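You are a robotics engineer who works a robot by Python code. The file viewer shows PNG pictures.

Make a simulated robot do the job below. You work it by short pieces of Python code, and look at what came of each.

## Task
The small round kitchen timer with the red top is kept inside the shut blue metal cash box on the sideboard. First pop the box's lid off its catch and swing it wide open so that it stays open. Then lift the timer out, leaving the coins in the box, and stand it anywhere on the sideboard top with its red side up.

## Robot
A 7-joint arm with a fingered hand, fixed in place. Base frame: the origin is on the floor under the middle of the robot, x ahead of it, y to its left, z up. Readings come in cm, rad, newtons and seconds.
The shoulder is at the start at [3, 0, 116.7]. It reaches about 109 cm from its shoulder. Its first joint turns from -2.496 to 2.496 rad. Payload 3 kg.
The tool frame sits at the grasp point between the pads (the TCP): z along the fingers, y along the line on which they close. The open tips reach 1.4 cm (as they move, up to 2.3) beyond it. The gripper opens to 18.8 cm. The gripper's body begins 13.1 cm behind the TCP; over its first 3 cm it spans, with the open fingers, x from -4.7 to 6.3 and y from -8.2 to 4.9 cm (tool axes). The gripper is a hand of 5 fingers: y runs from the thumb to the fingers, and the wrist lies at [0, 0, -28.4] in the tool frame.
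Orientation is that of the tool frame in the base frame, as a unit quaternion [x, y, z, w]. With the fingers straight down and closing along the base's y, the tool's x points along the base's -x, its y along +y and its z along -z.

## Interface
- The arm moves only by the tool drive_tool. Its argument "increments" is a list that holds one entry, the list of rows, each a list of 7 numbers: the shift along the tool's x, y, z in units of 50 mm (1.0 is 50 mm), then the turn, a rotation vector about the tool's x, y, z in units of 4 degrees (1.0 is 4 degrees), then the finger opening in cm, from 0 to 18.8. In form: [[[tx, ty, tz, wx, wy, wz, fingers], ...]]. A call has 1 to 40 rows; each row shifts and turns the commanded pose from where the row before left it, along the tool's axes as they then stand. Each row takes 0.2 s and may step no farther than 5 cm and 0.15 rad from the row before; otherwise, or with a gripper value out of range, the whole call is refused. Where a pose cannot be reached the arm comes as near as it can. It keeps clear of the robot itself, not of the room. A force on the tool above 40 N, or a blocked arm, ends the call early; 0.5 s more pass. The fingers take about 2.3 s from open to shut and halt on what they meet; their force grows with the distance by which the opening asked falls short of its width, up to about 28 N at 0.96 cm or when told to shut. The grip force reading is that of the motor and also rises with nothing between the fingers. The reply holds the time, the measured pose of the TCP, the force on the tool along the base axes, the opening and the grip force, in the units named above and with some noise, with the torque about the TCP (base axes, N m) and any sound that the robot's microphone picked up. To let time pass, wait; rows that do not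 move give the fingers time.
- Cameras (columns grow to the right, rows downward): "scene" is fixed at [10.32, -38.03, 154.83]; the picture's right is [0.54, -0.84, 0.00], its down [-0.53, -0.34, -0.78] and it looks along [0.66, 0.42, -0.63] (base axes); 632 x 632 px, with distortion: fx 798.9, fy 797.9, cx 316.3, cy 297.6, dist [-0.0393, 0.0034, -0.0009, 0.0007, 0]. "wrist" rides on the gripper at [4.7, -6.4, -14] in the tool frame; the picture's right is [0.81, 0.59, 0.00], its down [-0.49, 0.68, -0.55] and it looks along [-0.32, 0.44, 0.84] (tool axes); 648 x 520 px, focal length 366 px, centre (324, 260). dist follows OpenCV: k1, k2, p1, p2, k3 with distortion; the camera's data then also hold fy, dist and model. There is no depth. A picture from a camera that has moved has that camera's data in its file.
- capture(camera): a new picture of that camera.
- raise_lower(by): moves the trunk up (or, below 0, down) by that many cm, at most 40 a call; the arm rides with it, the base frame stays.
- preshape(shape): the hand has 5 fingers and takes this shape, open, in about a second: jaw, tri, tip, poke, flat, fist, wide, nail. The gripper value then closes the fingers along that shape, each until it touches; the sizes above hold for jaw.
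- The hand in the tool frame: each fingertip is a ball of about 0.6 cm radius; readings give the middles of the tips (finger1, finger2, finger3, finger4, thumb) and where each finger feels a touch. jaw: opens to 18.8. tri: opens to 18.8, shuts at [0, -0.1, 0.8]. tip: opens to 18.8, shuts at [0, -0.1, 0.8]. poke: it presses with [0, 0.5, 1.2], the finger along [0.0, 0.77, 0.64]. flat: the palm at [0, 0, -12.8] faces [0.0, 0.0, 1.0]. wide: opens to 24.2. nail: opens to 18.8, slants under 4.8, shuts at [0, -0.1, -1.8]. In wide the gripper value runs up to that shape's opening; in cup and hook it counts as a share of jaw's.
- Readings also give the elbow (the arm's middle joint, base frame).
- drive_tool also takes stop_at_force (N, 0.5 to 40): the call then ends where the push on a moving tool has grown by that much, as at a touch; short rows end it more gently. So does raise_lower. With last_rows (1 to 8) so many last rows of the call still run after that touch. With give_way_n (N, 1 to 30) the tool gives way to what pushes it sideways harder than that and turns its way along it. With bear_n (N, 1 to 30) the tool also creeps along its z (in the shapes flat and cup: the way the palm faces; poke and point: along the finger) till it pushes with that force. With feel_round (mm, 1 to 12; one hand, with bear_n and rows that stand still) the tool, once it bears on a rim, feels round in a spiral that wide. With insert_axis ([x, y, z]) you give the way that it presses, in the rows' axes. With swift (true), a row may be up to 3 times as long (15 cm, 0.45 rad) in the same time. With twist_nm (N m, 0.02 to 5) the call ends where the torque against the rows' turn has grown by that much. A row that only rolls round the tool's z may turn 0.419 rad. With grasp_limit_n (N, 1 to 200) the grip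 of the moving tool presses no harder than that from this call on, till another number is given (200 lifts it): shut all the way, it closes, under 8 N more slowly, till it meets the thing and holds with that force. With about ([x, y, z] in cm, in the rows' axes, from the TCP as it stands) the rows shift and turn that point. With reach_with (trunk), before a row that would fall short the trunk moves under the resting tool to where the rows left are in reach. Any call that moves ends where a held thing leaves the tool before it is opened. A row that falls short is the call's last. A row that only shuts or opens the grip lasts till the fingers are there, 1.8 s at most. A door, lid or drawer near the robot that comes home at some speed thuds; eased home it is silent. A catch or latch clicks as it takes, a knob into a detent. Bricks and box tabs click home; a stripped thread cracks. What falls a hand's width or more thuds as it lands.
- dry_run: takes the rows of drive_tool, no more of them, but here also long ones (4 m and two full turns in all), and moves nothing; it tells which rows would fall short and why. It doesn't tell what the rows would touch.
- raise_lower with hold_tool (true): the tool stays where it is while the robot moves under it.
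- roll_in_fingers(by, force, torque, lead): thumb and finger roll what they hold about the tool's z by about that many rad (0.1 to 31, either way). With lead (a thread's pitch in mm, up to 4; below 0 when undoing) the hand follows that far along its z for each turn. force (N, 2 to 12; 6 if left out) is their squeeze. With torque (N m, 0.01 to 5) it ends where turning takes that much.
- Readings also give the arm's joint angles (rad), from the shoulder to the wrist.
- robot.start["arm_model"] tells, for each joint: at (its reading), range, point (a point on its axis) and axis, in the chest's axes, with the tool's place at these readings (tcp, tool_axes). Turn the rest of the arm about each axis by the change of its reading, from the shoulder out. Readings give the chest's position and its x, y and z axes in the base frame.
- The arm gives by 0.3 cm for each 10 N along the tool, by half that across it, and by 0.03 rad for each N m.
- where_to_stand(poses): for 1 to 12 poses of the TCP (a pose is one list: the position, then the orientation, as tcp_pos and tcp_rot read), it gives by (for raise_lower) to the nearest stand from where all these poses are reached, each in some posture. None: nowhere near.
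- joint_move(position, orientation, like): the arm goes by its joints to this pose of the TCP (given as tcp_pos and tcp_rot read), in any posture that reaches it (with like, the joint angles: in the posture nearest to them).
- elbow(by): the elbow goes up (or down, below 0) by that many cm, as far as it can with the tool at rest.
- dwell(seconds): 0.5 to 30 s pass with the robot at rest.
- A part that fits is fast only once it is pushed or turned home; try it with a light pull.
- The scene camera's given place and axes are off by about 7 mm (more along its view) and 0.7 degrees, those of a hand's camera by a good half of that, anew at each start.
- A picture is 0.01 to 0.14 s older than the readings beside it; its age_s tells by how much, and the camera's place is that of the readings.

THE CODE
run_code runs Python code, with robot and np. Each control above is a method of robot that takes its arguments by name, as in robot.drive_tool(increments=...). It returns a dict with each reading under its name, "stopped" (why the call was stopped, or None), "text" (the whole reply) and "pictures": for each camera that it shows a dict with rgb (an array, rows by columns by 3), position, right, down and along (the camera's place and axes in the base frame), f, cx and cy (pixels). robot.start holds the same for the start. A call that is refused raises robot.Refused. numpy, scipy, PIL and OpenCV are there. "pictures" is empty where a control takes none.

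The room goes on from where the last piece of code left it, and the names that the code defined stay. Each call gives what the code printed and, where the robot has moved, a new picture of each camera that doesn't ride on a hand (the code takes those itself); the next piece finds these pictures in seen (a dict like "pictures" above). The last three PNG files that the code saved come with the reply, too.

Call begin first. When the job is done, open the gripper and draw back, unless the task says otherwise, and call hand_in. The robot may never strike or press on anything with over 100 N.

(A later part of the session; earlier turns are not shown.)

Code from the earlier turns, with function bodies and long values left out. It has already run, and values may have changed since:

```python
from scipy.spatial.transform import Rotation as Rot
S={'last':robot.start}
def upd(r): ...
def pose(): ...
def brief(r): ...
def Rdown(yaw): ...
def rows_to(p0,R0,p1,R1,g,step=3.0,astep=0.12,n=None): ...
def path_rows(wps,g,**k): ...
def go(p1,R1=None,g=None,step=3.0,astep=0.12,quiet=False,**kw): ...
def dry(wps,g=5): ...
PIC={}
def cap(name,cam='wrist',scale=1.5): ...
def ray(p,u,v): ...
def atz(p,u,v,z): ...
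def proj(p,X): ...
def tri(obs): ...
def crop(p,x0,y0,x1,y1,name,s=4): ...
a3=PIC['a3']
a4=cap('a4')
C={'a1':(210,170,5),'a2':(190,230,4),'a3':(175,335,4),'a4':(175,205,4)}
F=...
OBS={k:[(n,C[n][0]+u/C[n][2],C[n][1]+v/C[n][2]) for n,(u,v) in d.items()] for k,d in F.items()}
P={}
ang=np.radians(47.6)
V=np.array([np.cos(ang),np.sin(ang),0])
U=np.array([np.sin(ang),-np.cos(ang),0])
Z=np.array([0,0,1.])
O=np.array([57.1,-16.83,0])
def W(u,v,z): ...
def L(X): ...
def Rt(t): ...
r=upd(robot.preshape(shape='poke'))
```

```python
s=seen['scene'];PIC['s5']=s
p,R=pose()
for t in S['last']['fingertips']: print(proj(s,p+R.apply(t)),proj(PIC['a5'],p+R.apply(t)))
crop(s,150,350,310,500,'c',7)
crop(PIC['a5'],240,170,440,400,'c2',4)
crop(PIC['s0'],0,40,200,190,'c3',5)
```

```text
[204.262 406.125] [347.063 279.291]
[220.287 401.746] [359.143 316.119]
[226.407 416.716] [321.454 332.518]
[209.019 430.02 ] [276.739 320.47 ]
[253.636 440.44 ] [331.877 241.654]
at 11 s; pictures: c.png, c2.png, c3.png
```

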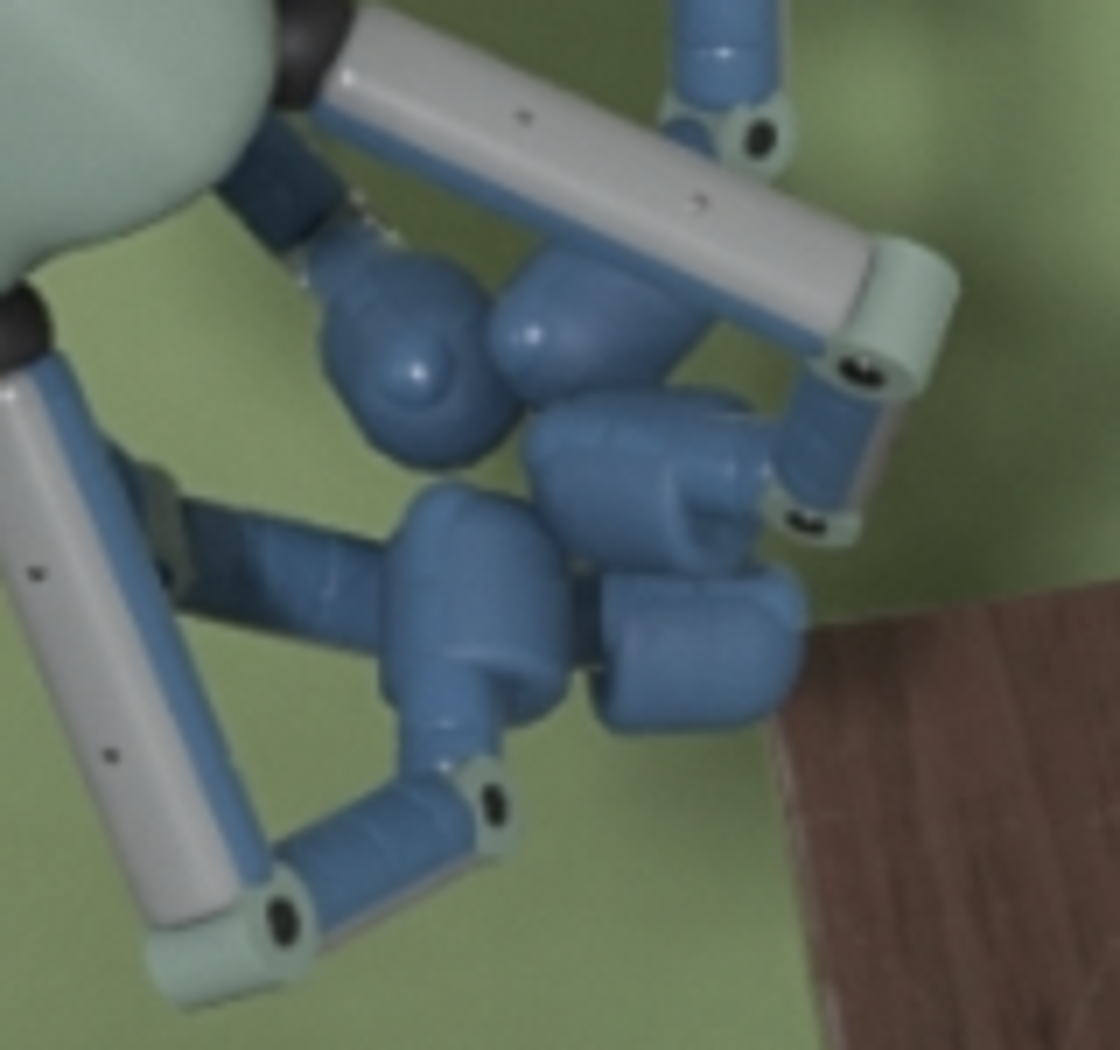

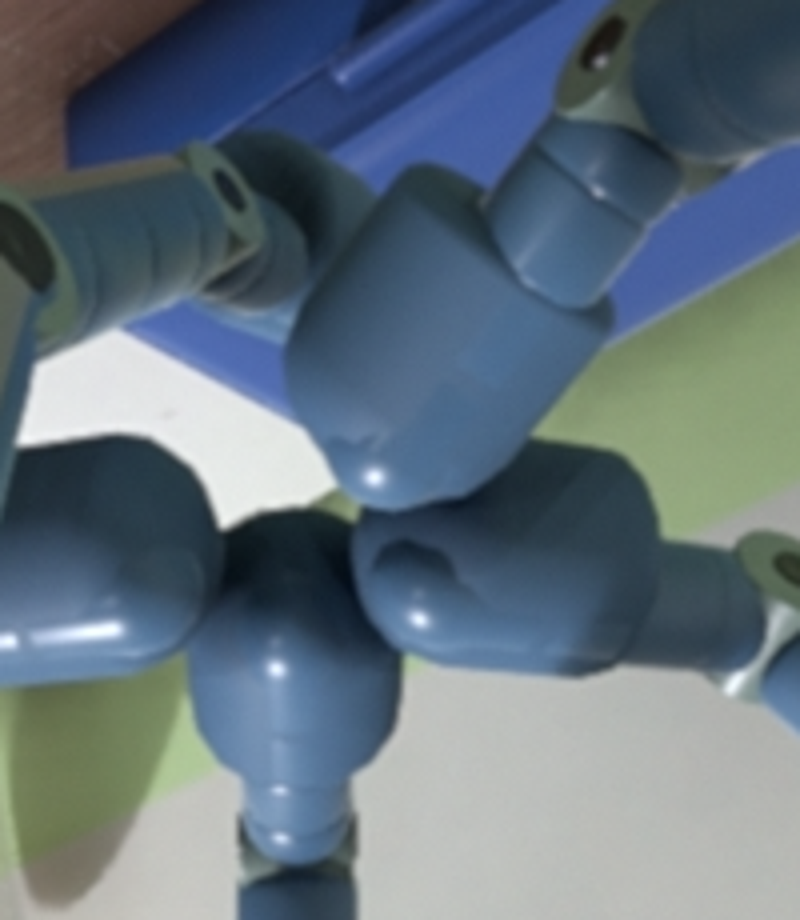

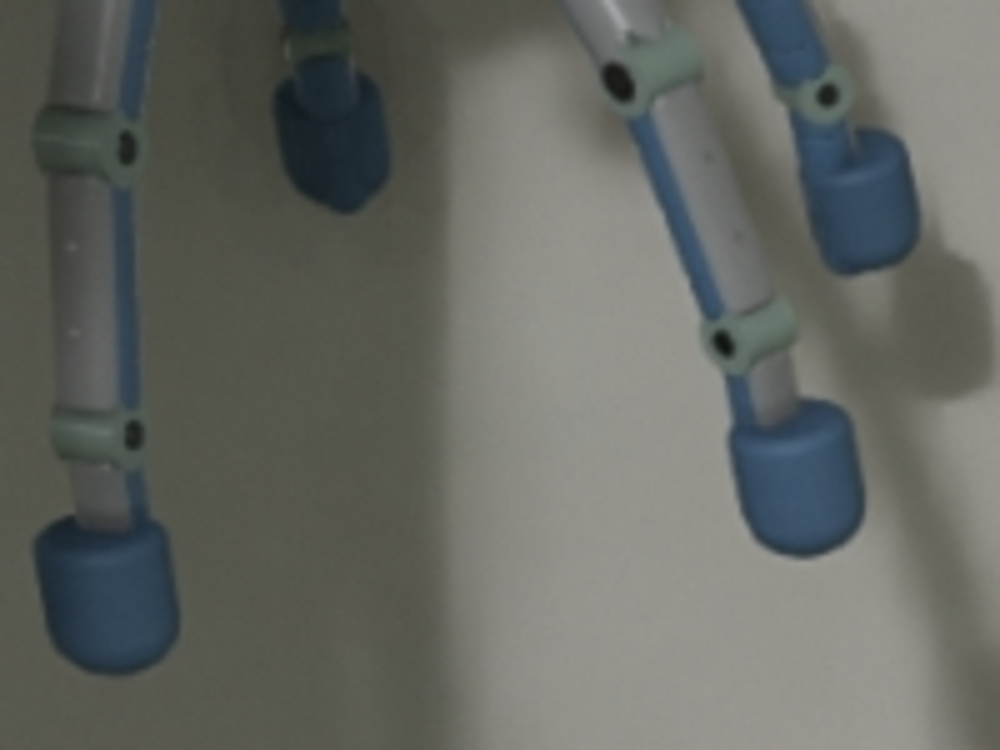

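```python
s=PIC['s5'];a5=PIC['a5'];p,R=pose()
def T(X): return R.inv().apply(X-p)
def sc(u,v): return (s,150+u/7,350+v/7)
for n,o in {'f3 ball':[sc(565,450),(a5,471/1.5,490/1.5)],'f3 DIP':[sc(815,490),(a5,471/1.5,570/1.5)],'f3 PIP':[sc(895,310),(a5,470/1.5,760/1.5)],'f2 DIP':[sc(725,120),(a5,657/1.5,490/1.5)],'f2 ball':[sc(530,340),(a5,518/1.5,470/1.5)],'f1 ball':[sc(415,360),(a5,508/1.5,420/1.5)],'th PIP':[sc(150,520),(a5,335/1.5,345/1.5)]}.items():
    X,e=tri(o);print(n,T(X),e)
```

```text
f3 ball [-0.854  1.25  -4.263] [array([-1.5,  3.6]), array([8.3, 3.3])]
f3 DIP [-3.066  4.065 -3.751] [array([-1. ,  2.9]), array([5.4, 2.3])]
f3 PIP [-4.977  6.922 -7.332] [array([-1.2,  5.1]), array([9.1, 5.1])]
f2 DIP [ 2.809  4.372 -3.922] [array([-0.5,  4.4]), array([10.1,  4.2])]
f2 ball [ 0.641  1.254 -4.59 ] [array([-1.7,  4.8]), array([11.7,  4.8])]
f1 ball [ 1.317 -0.222 -4.765] [array([-1.7,  4.1]), array([11.2,  4.5])]
th PIP [ 0.323 -3.851 -5.882] [array([-4.1,  4.6]), array([19.4,  7.7])]
at 11 s; pictures: none, as the robot has not moved
```

```python
BALL=np.array([0.03,0.77,0.64])
def tcp_for(ballL,R): return W(*ballL)-R.apply(BALL)
def ballL():
    p,R=pose();return L(p+R.apply(S['last']['fingertips'][4]))
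Rp=Rt(38)
dry([(tcp_for((-3.5,2.2,84.5),Rp),Rp),(tcp_for((-0.6,2.2,84.5),Rp),Rp),(tcp_for((3,2.2,94),Rp),Rp),(tcp_for((10,2.2,100),Rp),Rp),(tcp_for((18,2.2,100),Rp),Rp)],g=0)
```

```text
every row is in reach
fingertips at the last pose, as now bent (base frame): [[69.8, -23.3, 103.4], [70.4, -24.7, 104.3], [69.4, -26.0, 104.1], [67.9, -25.5, 103.4], [72.1, -27.3, 99.9]]
at 11 s; pictures: scene
```

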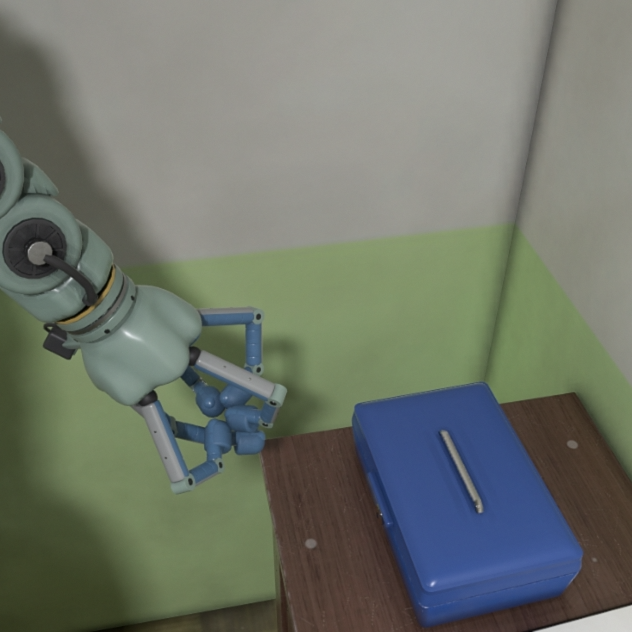

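```python
go(tcp_for((-7,-2.0,90),Rp),Rp,g=0)
go(tcp_for((-3.5,-2.0,84.5),Rp),Rp,g=0,step=1.0,stop_at_force=5)
print(ballL(),S['last']['fingertips'])
cap('a6');s=cap('s6','scene');crop(s,270,420,450,600,'c',6)
```

```text
{'stopped': None, 'clock': 13.0, 'tcp_pos': [49.98, -12.98, 89.88], 'tcp_rot': [0.865, 0.381, 0.131, 0.298], 'wrist_force': [0.8, -0.7, -0.4], 'torque': [0.02, 0.02, -0.02], 'opening': 0.02, 'grip_force': 0.1, 'joint angles': [-0.016, 0.349, -0.131, 0.572, 0.67, -0.236, 0.386]}
{"joints allow a turn about the tool's z of": [3.665, -4.363]}
{'stopped': None, 'clock': 15.9, 'tcp_pos': [52.56, -15.11, 84.5], 'tcp_rot': [0.865, 0.381, 0.131, 0.298], 'wrist_force': [-0.5, 0.8, -0.7], 'torque': [0.01, -0.03, 0.02], 'opening': 0.02, 'grip_force': 0.2, 'joint angles': [0.108, 0.414, -0.157, 0.513, 0.691, -0.236, 0.302]}
{"joints allow a turn about the tool's z of": [3.491, -3.491]}
[-3.965 -1.822 83.913] [[1.49, -0.54, -5.09], [0.93, 1.3, -5.03], [-0.95, 1.28, -5.1], [-1.58, -0.52, -5.08], [-0.03, 0.07, 0.8]]
at 16 s; pictures: scene, a6.png, s6.png, c.png
```

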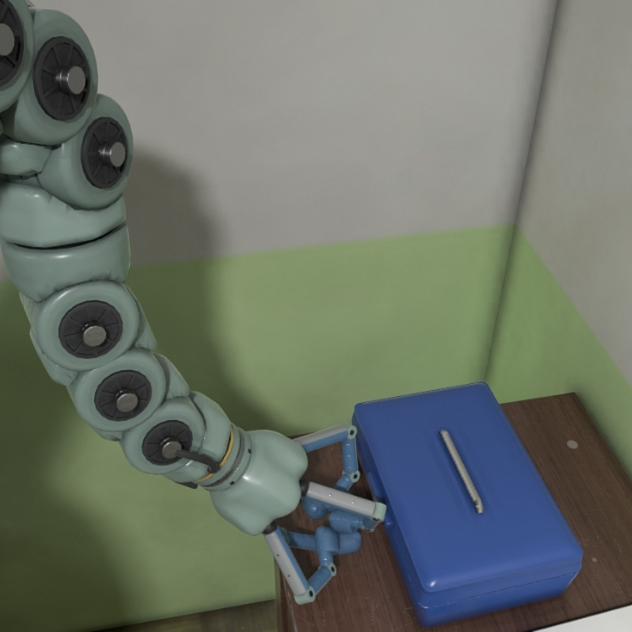

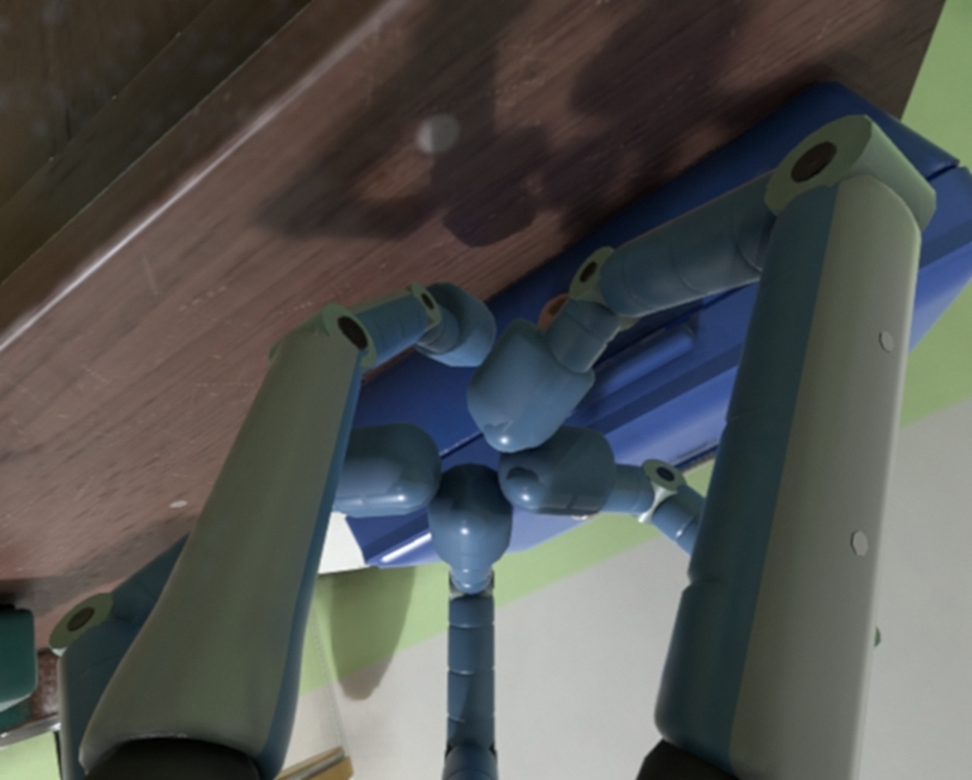

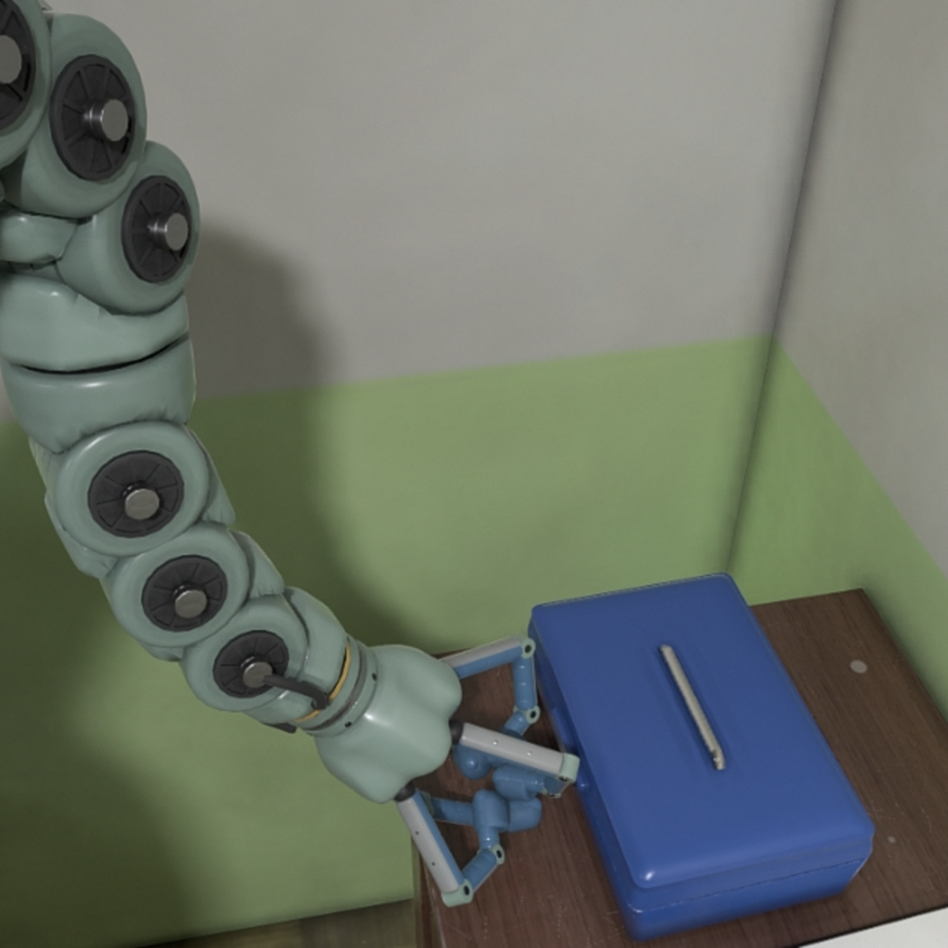

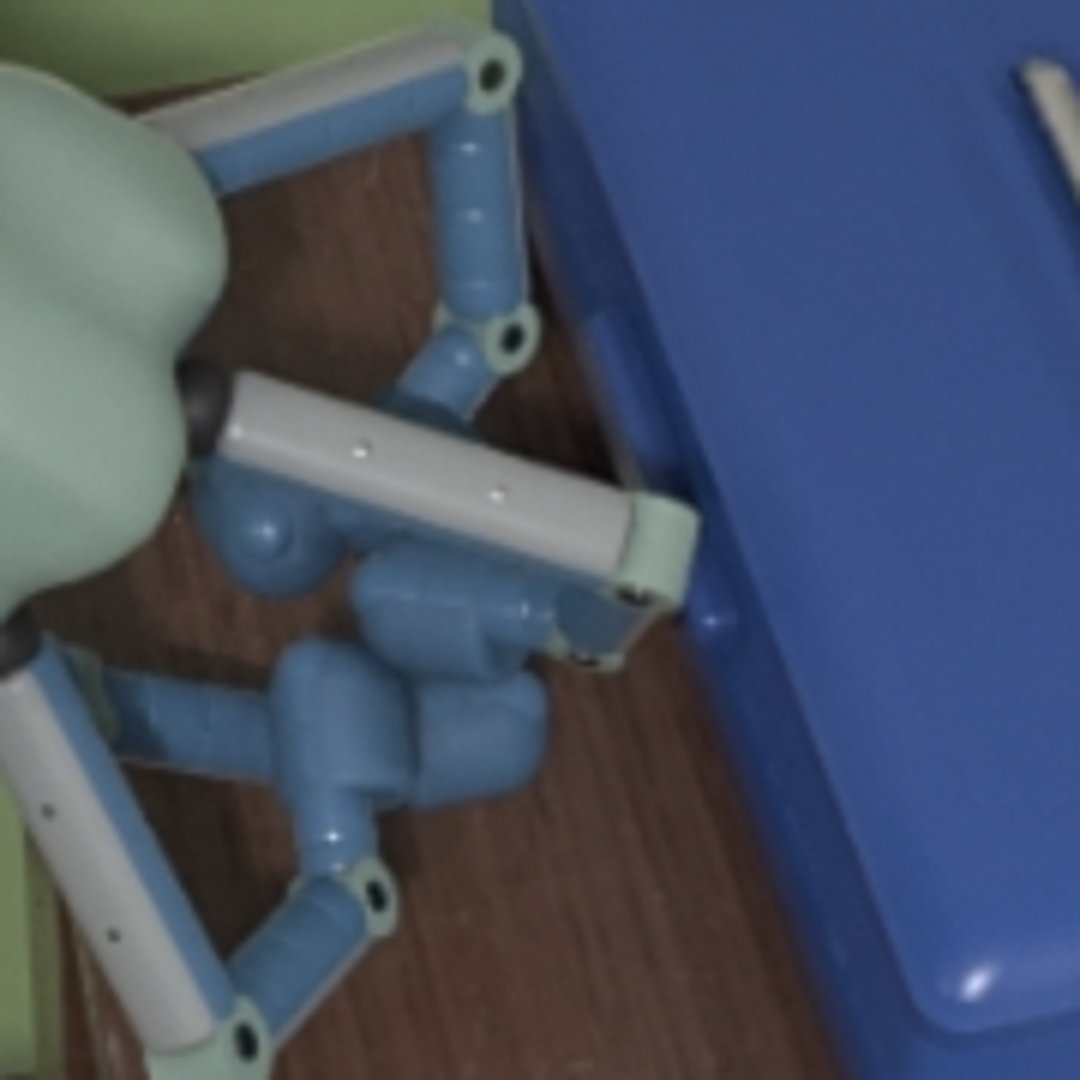

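```python
BALL=np.array([0,0.07,0.8])
def shift(dL,n,g=None,**kw):
    if g is None: g=S['g']
    p,R=pose();d=R.inv().apply(dL[0]*U+dL[1]*V+dL[2]*Z)/n/5
    r=upd(robot.drive_tool(increments=[[[float(d[0]),float(d[1]),float(d[2]),0,0,0,g]]*n],**kw))
    rep(r);return r
def rep(r):
    f=np.array(r['wrist_force'])
    ex={k:v for k,v in r.items() if k not in ('stopped','clock','tcp_pos','tcp_rot','wrist_force','torque','opening','grip_force','joint angles','pictures','text','chest axes','chest position','shape','fingertips','elbow','trunk travel left (down, up)',"joints allow a turn about the tool's z of")}
    print('t',r['clock'],'tcp',L(r['tcp_pos']),'ball',ballL(),'F',np.array([f@U,f@V,f[2]]),'op',r['opening'],r['grip_force'],'stop',r['stopped'],ex)
shift((2.0,-0.2,0.2),10,stop_at_force=2.5)
shift((1.8,0,0),30,stop_at_force=2)
print(S['last']['text'])
cap('a7');s=cap('s7','scene');crop(s,270,420,450,600,'c',6)
```

```text
t 18.2 tcp [-2.542 -2.036 84.79 ] ball [-1.994 -2.067 84.203] F [-0.1   -0.633  0.   ] op 0.02 0.1 stop None {}
t 23.3 tcp [-1.091 -2.039 84.72 ] ball [-0.543 -2.069 84.133] F [-1.682  0.36  -0.4  ] op 0.02 0.0 stop stopped in row 23: the force on the tool changed by as much as was asked; the commanded pose now lies on the row's line, as far along as the tool got {'touch': [None, None, None, None, [-0.06, 0.39, 0.95]], 'stopped in row 23': "the force on the tool changed by as much as was asked; the commanded pose now lies on the row's line, as far along as the tool got"}
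clock: 23.3
tcp_pos: [54.92, -17.6, 84.72]
tcp_rot: [0.865, 0.382, 0.131, 0.298]
wrist_force: [-1.0, 1.4, -0.4]
torque: [0.01, 0.01, 0.02]
opening: 0.02
grip_force: 0.0
shape: poke
fingertips: [[1.49, -0.54, -5.09], [0.93, 1.3, -5.03], [-0.95, 1.28, -5.1], [-1.58, -0.52, -5.08], [-0.03, 0.07, 0.8]]
touch: [-, -, -, -, [-0.06, 0.39, 0.95]]
joint angles: [0.199, 0.417, -0.168, 0.487, 0.695, -0.213, 0.206]
elbow: [40.26, -1.15, 130.0]
joints allow a turn about the tool's z of: [3.491, -3.316]
trunk travel left (down, up): [-27.5, 21.5]
chest position: [-0.0, -0.05, 125.05]
chest axes: [[1.0, 0.0, 0.0], [0.0, 1.0, -0.0001], [0.0, 0.0001, 1.0]]
stopped in row 23: the force on the tool changed by as much as was asked; the commanded pose now lies on the row's line, as far along as the tool got
at 23 s; pictures: scene, a7.png, s7.png, c.png
```

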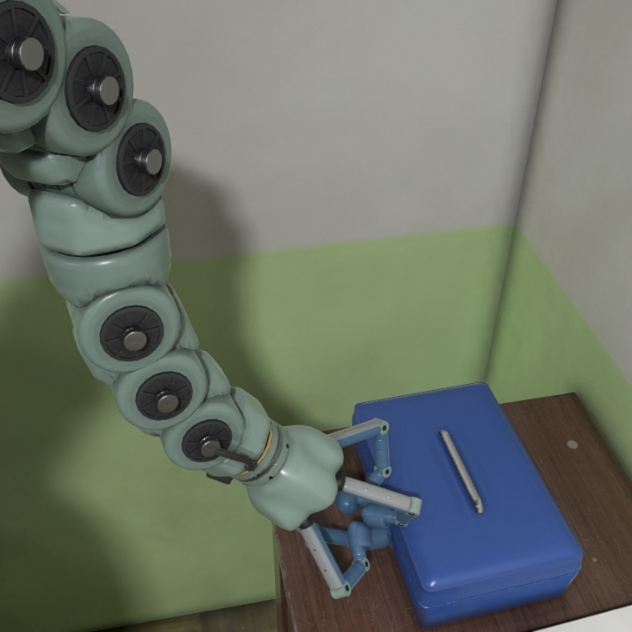

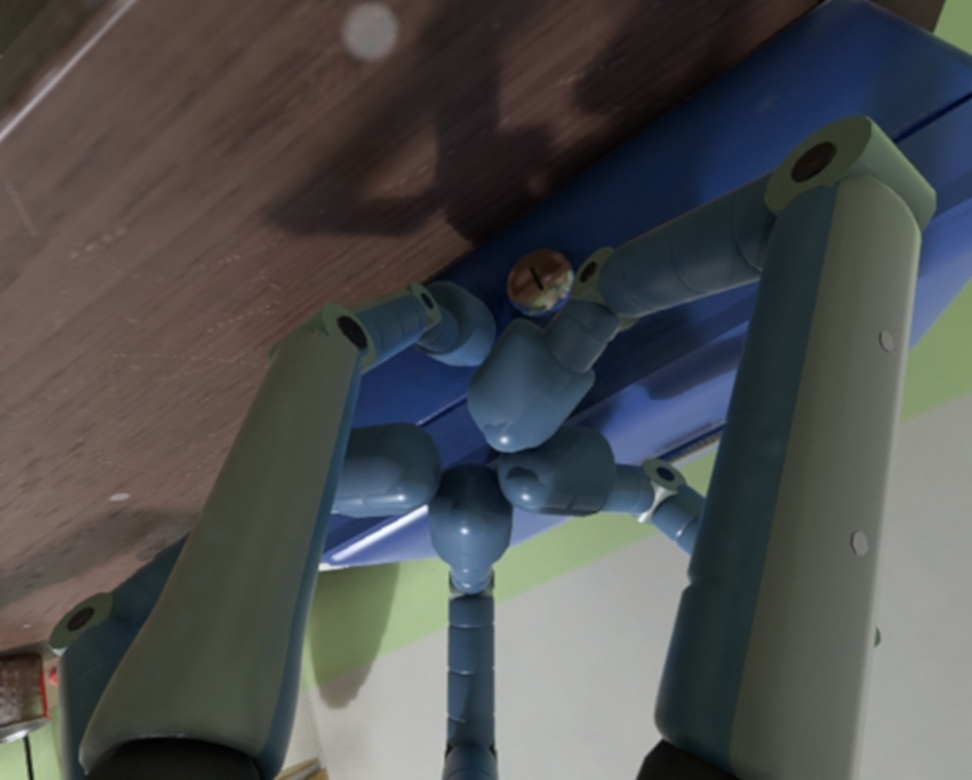

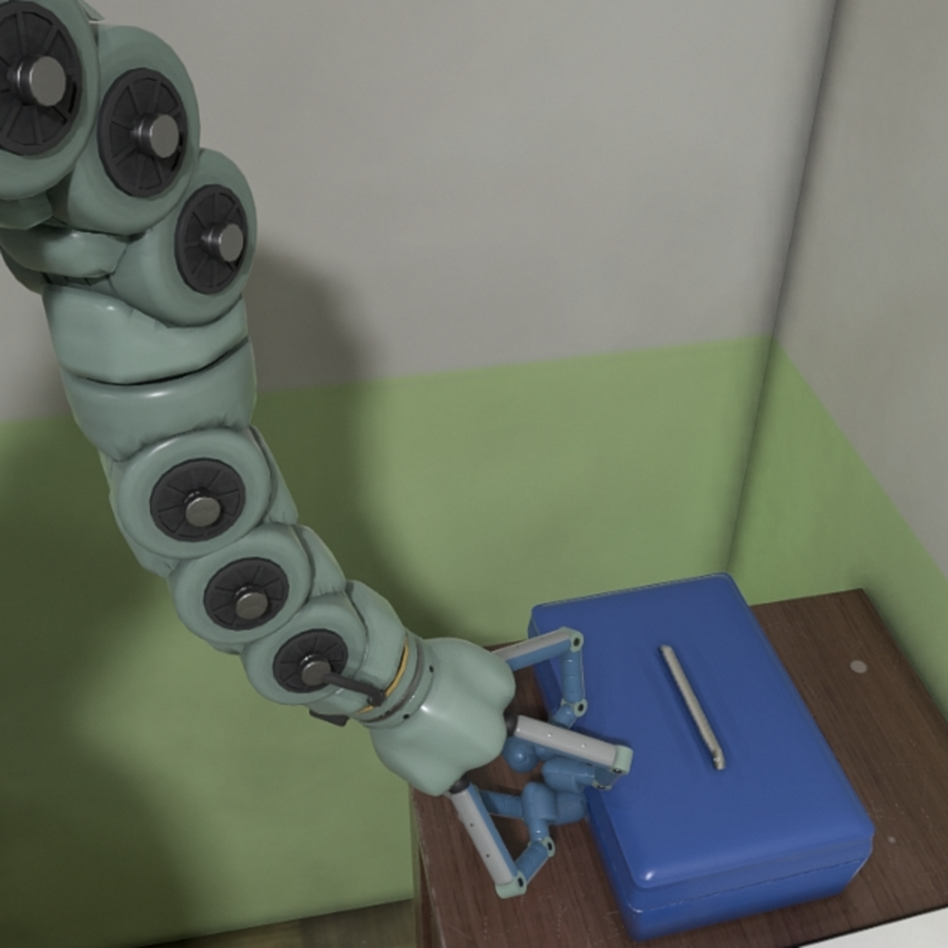

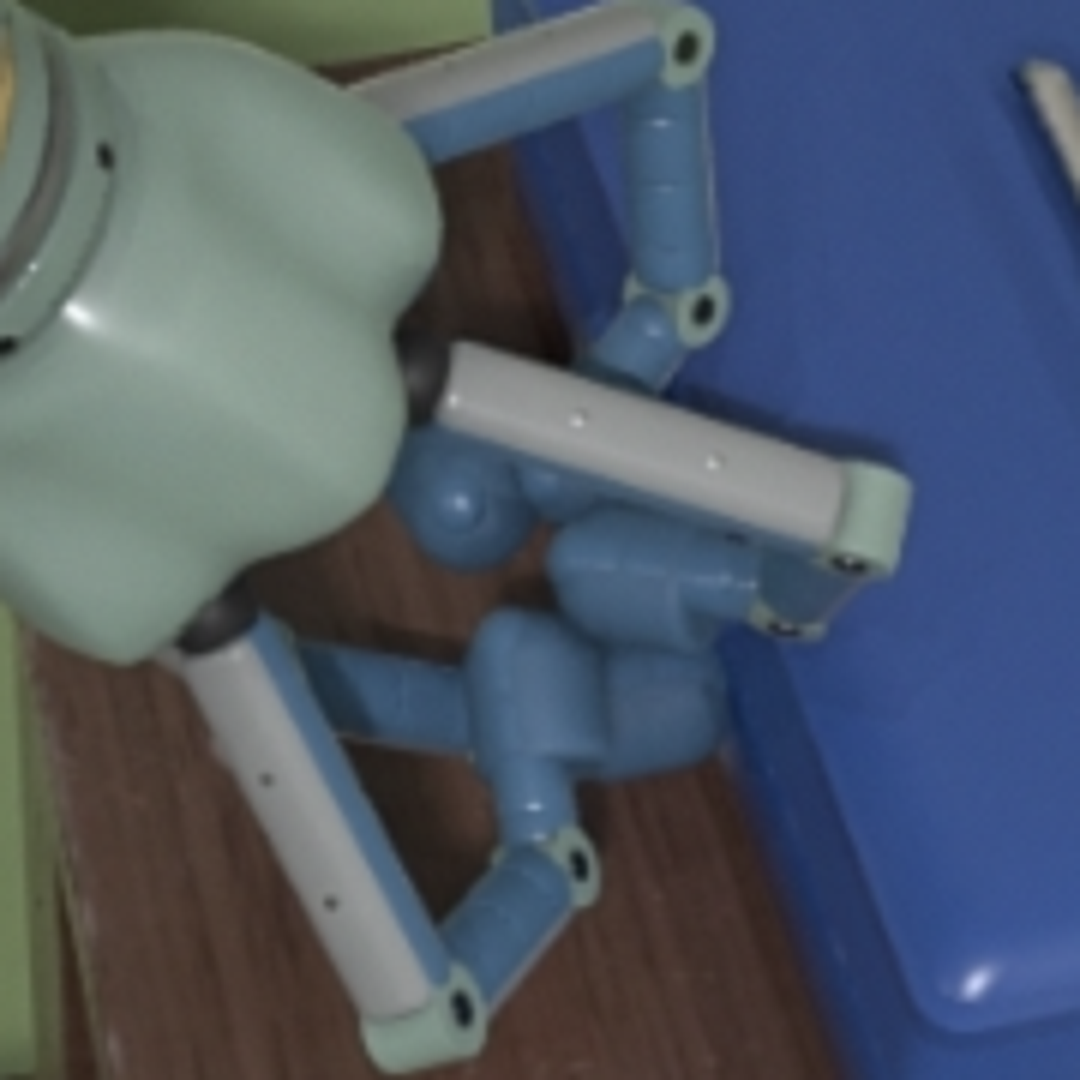

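```python
shift((-0.07,0,0),2)
rep(upd(robot.dwell(seconds=0.6)))
shift((0,0,1.8),30,stop_at_force=3)
rep(upd(robot.dwell(seconds=0.6)))
cap('a8')
```

```text
t 23.9 tcp [-1.105 -2.038 84.72 ] ball [-0.557 -2.068 84.133] F [-1.117  0.334 -0.5  ] op 0.02 0.2 stop None {'touch': [None, None, None, None, [0.0, 0.39, 1.05]]}
t 24.5 tcp [-1.126 -2.044 84.72 ] ball [-0.579 -2.074 84.133] F [-1.169 -0.796  0.5  ] op 0.02 0.0 stop None {'mean force': [-1.24, 0.69, -0.14], 'touch': [None, None, None, None, [0.05, 0.36, 1.03]]}
t 29.2 tcp [-1.305 -2.234 85.88 ] ball [-0.921 -2.235 85.177] F [-1.91   0.016 -2.5  ] op 0.02 0.1 stop stopped in row 21: the force on the tool changed by as much as was asked; the commanded pose now lies on the row's line, as far along as the tool got {'touch': [None, None, None, None, [0.03, 0.3, 0.77]], 'stopped in row 21': "the force on the tool changed by as much as was asked; the commanded pose now lies on the row's line, as far along as the tool got"}
t 29.8 tcp [-1.283 -2.214 85.67 ] ball [-0.783 -2.233 85.058] F [-2.774  1.259 -1.2  ] op 0.02 0.0 stop None {'mean force': [-1.72, 2.9, -2.64], 'touch': [None, None, None, None, [-0.1, 0.37, 0.89]]}
at 30 s; pictures: scene, a8.png
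```

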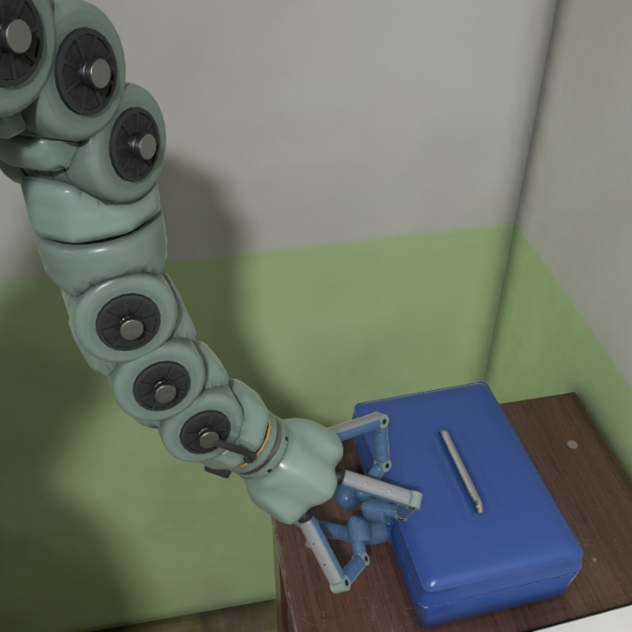

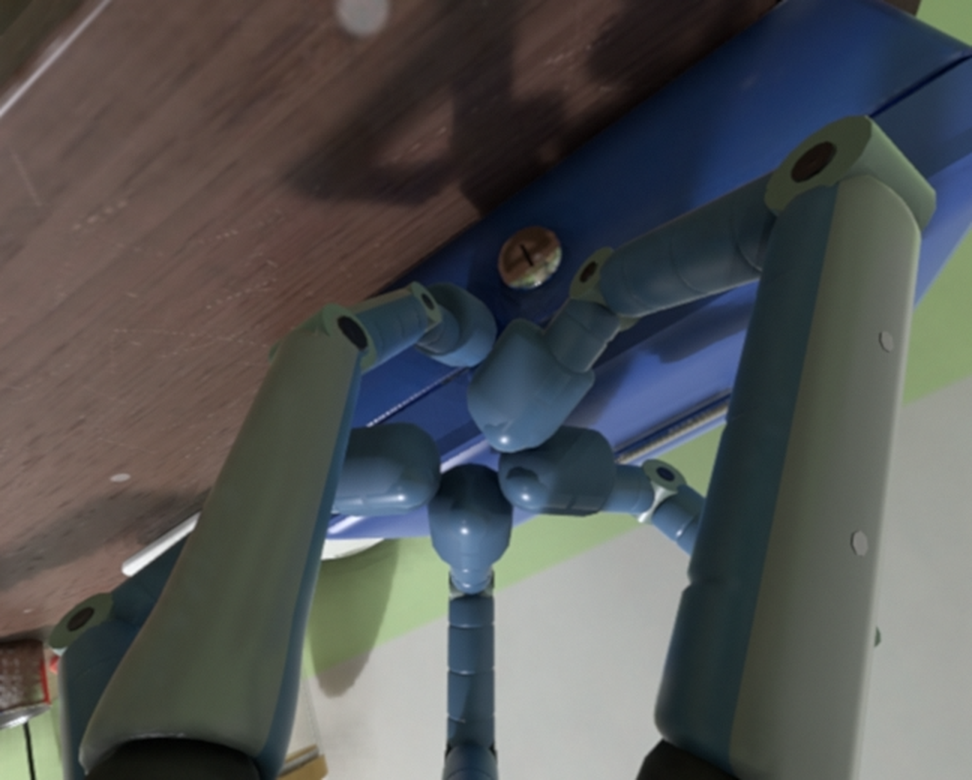

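```python
for i in range(3):
    r=shift((0.04,0,0.2),3,stop_at_force=8)
    rep(upd(robot.dwell(seconds=0.5)))
cap('a9')
```

```text
t 30.6 tcp [-1.208 -2.281 85.93 ] ball [-0.84  -2.28  85.292] F [-3.458  0.228 -3.9  ] op 0.02 0.1 stop None {'touch': [None, None, None, None, [-0.06, 0.28, 0.86]]}
t 31.1 tcp [-1.215 -2.288 85.93 ] ball [-0.847 -2.287 85.292] F [-3.352  1.002 -3.2  ] op 0.02 0.1 stop None {'mean force': [-1.15, 2.91, -3.75], 'touch': [None, None, None, None, [-0.03, 0.17, 0.86]]}
t 32.2 tcp [-1.168 -2.177 86.12 ] ball [-0.8   -2.178 85.481] F [-2.556 -0.167 -6.1  ] op 0.02 0.0 stop None {'touch': [None, None, None, None, [0.0, 0.23, 0.8]]}
t 32.7 tcp [-1.182 -2.19  86.12 ] ball [-0.681 -2.191 85.521] F [-3.94  -1.024 -5.6  ] op 0.02 0.0 stop None {'mean force': [-2.74, 2.26, -5.02], 'touch': [None, None, None, None, [0.07, 0.15, 0.92]]}
t 33.7 tcp [-1.252 -2.321 86.31 ] ball [-0.788 -2.442 85.822] F [-3.346 -1.972 -4.5  ] op 0.02 0.1 stop None {'touch': [None, None, None, None, [-0.09, 0.19, 1.14]]}
t 34.2 tcp [-1.252 -2.321 86.32 ] ball [-0.788 -2.442 85.832] F [-3.933 -0.883 -4.2  ] op 0.02 0.1 stop None {'mean force': [-4.03, 2.1, -4.35], 'touch': [None, None, None, None, [-0.15, 0.22, 1.16]]}
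at 34 s; pictures: scene, a9.png
```

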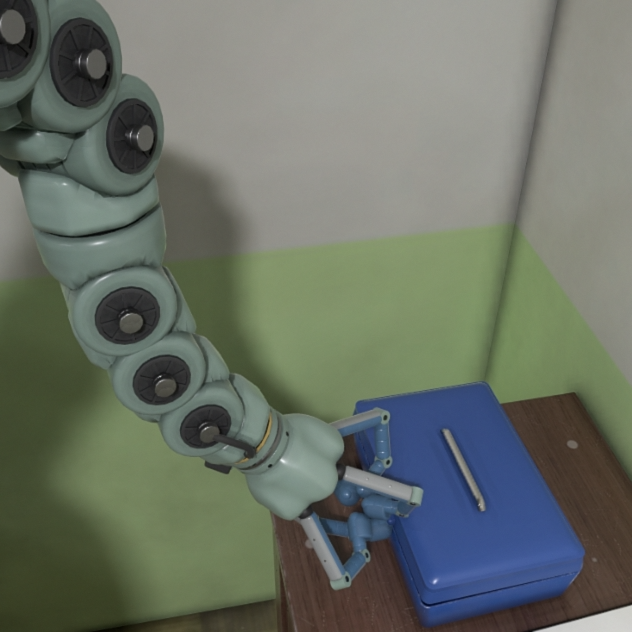

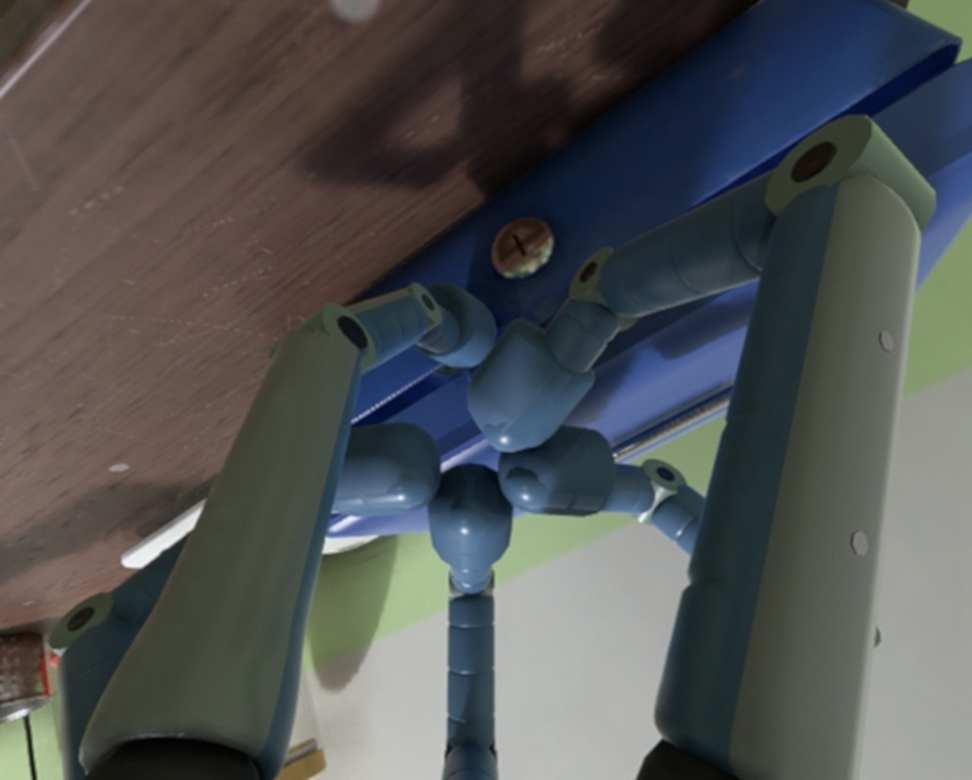

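```python
for i in range(3):
    r=shift((0.02,0,0.4),4,stop_at_force=8)
    rep(upd(robot.dwell(seconds=0.5)))
cap('a10')
```

```text
t 35.5 tcp [-1.022 -2.084 86.73 ] ball [-0.522 -2.062 86.157] F [-3.516 -1.044 -1.4  ] op 0.02 0.1 stop None {'touch': [None, None, None, None, [0.05, 0.56, 0.68]]}
t 36.0 tcp [-1.036 -2.084 86.7  ] ball [-0.488 -2.143 86.074] F [-1.654 -0.562 -1.9  ] op 0.02 0.1 stop None {'mean force': [-2.16, 0.64, -2.14], 'touch': [None, None, None, None, [0.01, 0.38, 0.62]]}
t 37.1 tcp [-1.131 -2.157 87.14 ] ball [-0.725 -2.145 86.519] F [-0.588  1.088 -2.9  ] op 0.02 0.1 stop None {'touch': [None, None, None, None, [0.0, 0.25, 0.48]]}
t 37.6 tcp [-0.971 -2.2   87.23 ] ball [-0.565 -2.189 86.608] F [-0.507  1.297 -1.8  ] op 0.02 0.1 stop None {'mean force': [0.19, 0.73, -2.32], 'touch': [None, None, None, None, [0.05, 0.35, 0.53]]}
t 38.9 tcp [-1.093 -2.095 87.57 ] ball [-0.687 -2.084 86.948] F [-0.218 -1.689 -2.2  ] op 0.02 0.0 stop None {'touch': [None, None, None, None, [0.0, 0.39, 0.58]]}
t 39.4 tcp [-1.122 -2.108 87.58 ] ball [-0.587 -2.097 86.97 ] F [-1.105  0.616 -1.7  ] op 0.02 0.0 stop None {'mean force': [-0.37, 0.86, -2.03], 'touch': [None, None, None, None, [0.05, 0.43, 0.58]]}
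at 39 s; pictures: scene, a10.png
```

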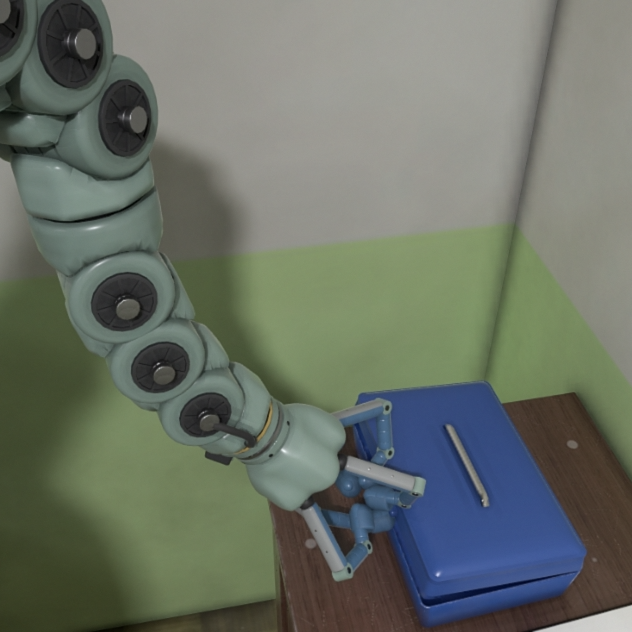

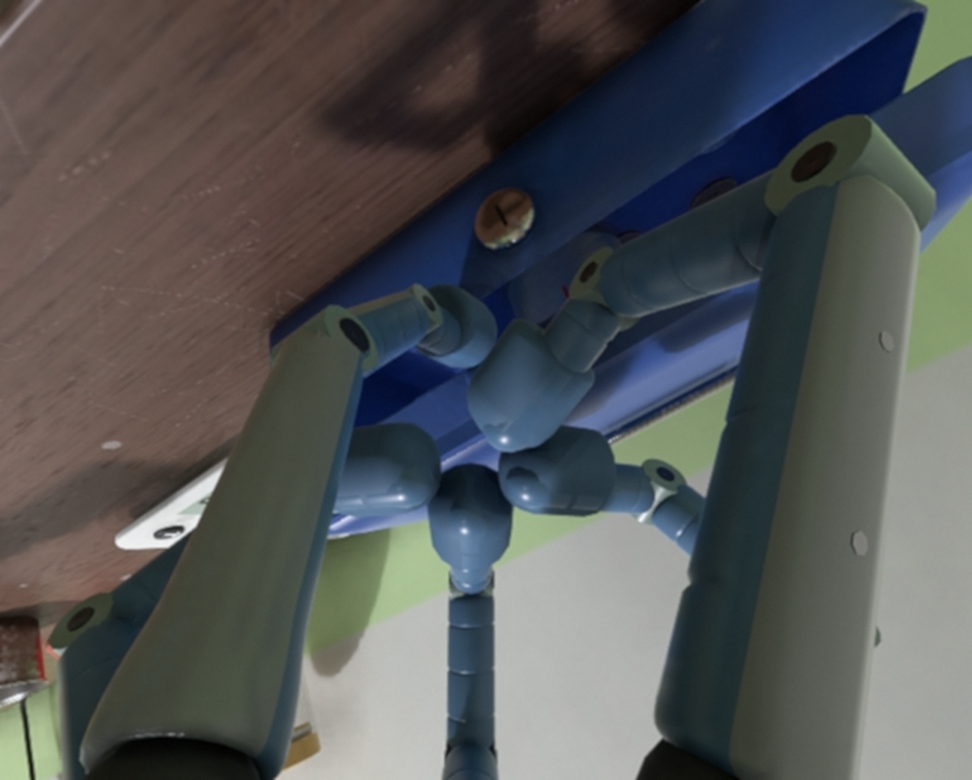

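```python
H=np.array([16.6,85.0])
def pol():
    b=ballL();d=np.array([b[0],b[2]])-H
    return np.degrees(np.arctan2(d[1],-d[0])),np.linalg.norm(d)
def arc(th0,r0,th1,r1,n,**kw):
    p,R=pose();rows=[]
    pt=lambda th,r:np.array([-r*np.cos(np.radians(th)),r*np.sin(np.radians(th))])
    for i in range(n):
        a=pt(th0+(th1-th0)*i/n,r0+(r1-r0)*i/n);b=pt(th0+(th1-th0)*(i+1)/n,r0+(r1-r0)*(i+1)/n)
        d=R.inv().apply((b-a)[0]*U+(b-a)[1]*Z)/5
        rows.append([float(d[0]),float(d[1]),float(d[2]),0,0,0,0])
    r=upd(robot.drive_tool(increments=[rows],**kw))
    st=r['stopped'];snd={k:v for k,v in r.items() if 'sound' in k or 'hear' in k}
    return feel(st,snd)
def feel(st=None,snd=None):
    r=upd(robot.dwell(seconds=0.6))
    f=np.array(r['mean force']);fu,fv,fz=f@U,f@V,f[2]
    th,rr=pol();c,s_=np.cos(np.radians(th)),np.sin(np.radians(th))
    fr=-fu*c+fz*s_;ft=fu*s_+fz*c
    print('th %.1f r %.2f'%(th,rr),'ball',ballL(),'F uvz %.1f %.1f %.1f rad(out+) %.1f tan %.1f'%(fu,fv,fz,fr,ft),r.get('touch'),st,snd or '')
    return th,rr,fr,ft,st
th,rr,fr,ft,st=feel()
tc=th;rc=17.3
for i in range(5):
    dr=-0.05 if fr<0.5 else (0.0 if fr<2.5 else 0.1)
    th,rr,fr,ft,st=arc(tc,rc,tc+4.5,rc+dr,6,stop_at_force=6)
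    tc+=4.5;rc+=dr
    if st or ft>-0.7: break
cap('a11')
```

```text
th 6.5 r 17.28 ball [-0.565 -2.091 86.97 ] F uvz -1.3 -0.1 -2.2 rad(out+) 1.0 tan -2.3 [None, None, None, None, [-0.03, 0.3, 0.58]] None 
th 11.6 r 17.21 ball [-0.258 -2.041 88.45 ] F uvz -2.1 -0.4 -1.9 rad(out+) 1.7 tan -2.2 [None, None, None, None, [0.05, 0.43, 0.79]] None 
th 15.6 r 17.20 ball [ 0.029 -1.971 89.611] F uvz -2.7 -0.3 -1.5 rad(out+) 2.2 tan -2.1 [None, None, None, None, [0.07, 0.4, 0.76]] None 
th 20.9 r 17.30 ball [ 0.438 -2.034 91.172] F uvz -1.4 -0.9 -1.5 rad(out+) 0.8 tan -1.9 [None, None, None, None, [-0.03, 0.36, 0.67]] None 
th 25.0 r 17.12 ball [ 1.081 -1.95  92.24 ] F uvz -2.2 -0.8 -0.8 rad(out+) 1.7 tan -1.7 [None, None, None, None, [0.03, 0.51, 0.92]] None 
th 29.8 r 17.42 ball [ 1.48  -2.189 93.647] F uvz -3.4 0.2 -0.9 rad(out+) 2.5 tan -2.5 [None, None, None, None, [-0.05, 0.43, 0.92]] None
at 51 s; pictures: scene, a11.png
```

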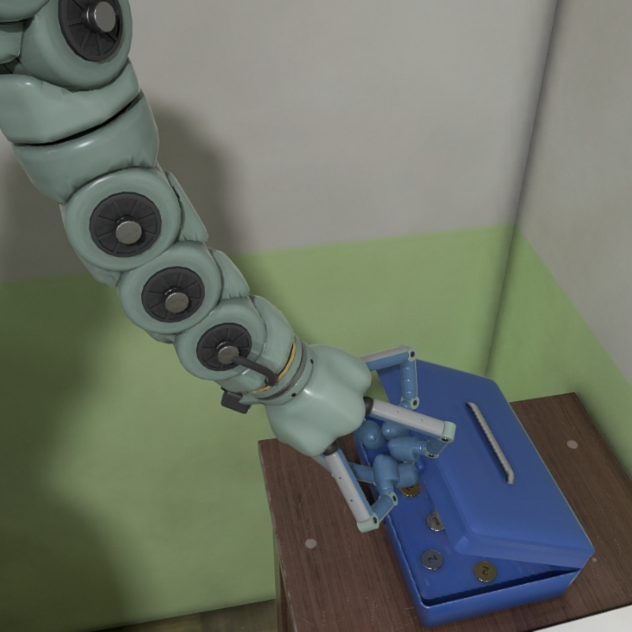

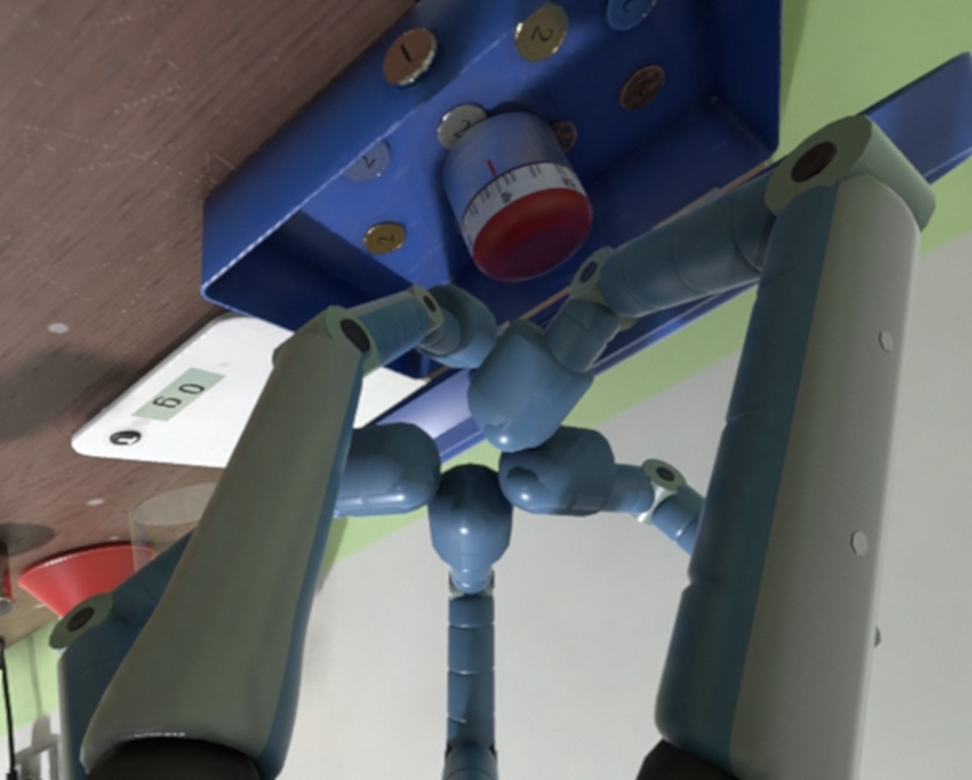

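```python
for i in range(7):
    dr=-0.15 if fr<0.7 else (-0.08 if fr<1.8 else (0.0 if fr<2.8 else 0.08))
    th,rr,fr,ft,st=arc(tc,rc,tc+4.5,rc+dr,6,stop_at_force=6)
    tc+=4.5;rc+=dr
    if st or S['last'].get('touch') is None: break
print(tc,rc)
cap('a12')
```

```text
th 33.4 r 17.34 ball [ 2.126 -2.175 94.549] F uvz -2.8 0.8 -0.3 rad(out+) 2.1 tan -1.8 [None, None, None, None, [-0.03, 0.36, 0.9]] None 
th 38.8 r 17.46 ball [ 2.995 -2.19  95.938] F uvz -1.7 0.2 0.0 rad(out+) 1.4 tan -1.1 [None, None, None, None, [0.0, 0.52, 0.78]] None 
th 43.0 r 17.57 ball [ 3.743 -2.089 96.978] F uvz -1.1 -0.2 -0.9 rad(out+) 0.1 tan -1.4 [None, None, None, None, [-0.01, 0.51, 0.77]] None 
th 47.3 r 17.00 ball [ 5.079 -2.094 97.501] F uvz -1.2 -0.0 -0.6 rad(out+) 0.4 tan -1.3 [None, None, None, None, [0.02, 0.5, 0.63]] None 
th 50.9 r 17.17 ball [ 5.781 -1.991 98.329] F uvz -0.8 -0.0 -0.1 rad(out+) 0.4 tan -0.7 [None, None, None, None, [-0.05, 0.48, 0.77]] None 
th 56.7 r 17.06 ball [ 7.229 -2.063 99.251] F uvz -0.9 -0.4 -0.7 rad(out+) -0.1 tan -1.1 [None, None, None, None, [-0.03, 0.5, 0.74]] None 
th 60.8 r 16.68 ball [ 8.459 -2.25  99.562] F uvz -0.2 0.1 -0.5 rad(out+) -0.3 tan -0.4 [None, None, None, None, [0.05, 0.48, 0.56]] None 
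60.54791813803493 16.620000000000008
at 67 s; pictures: scene, a12.png
```

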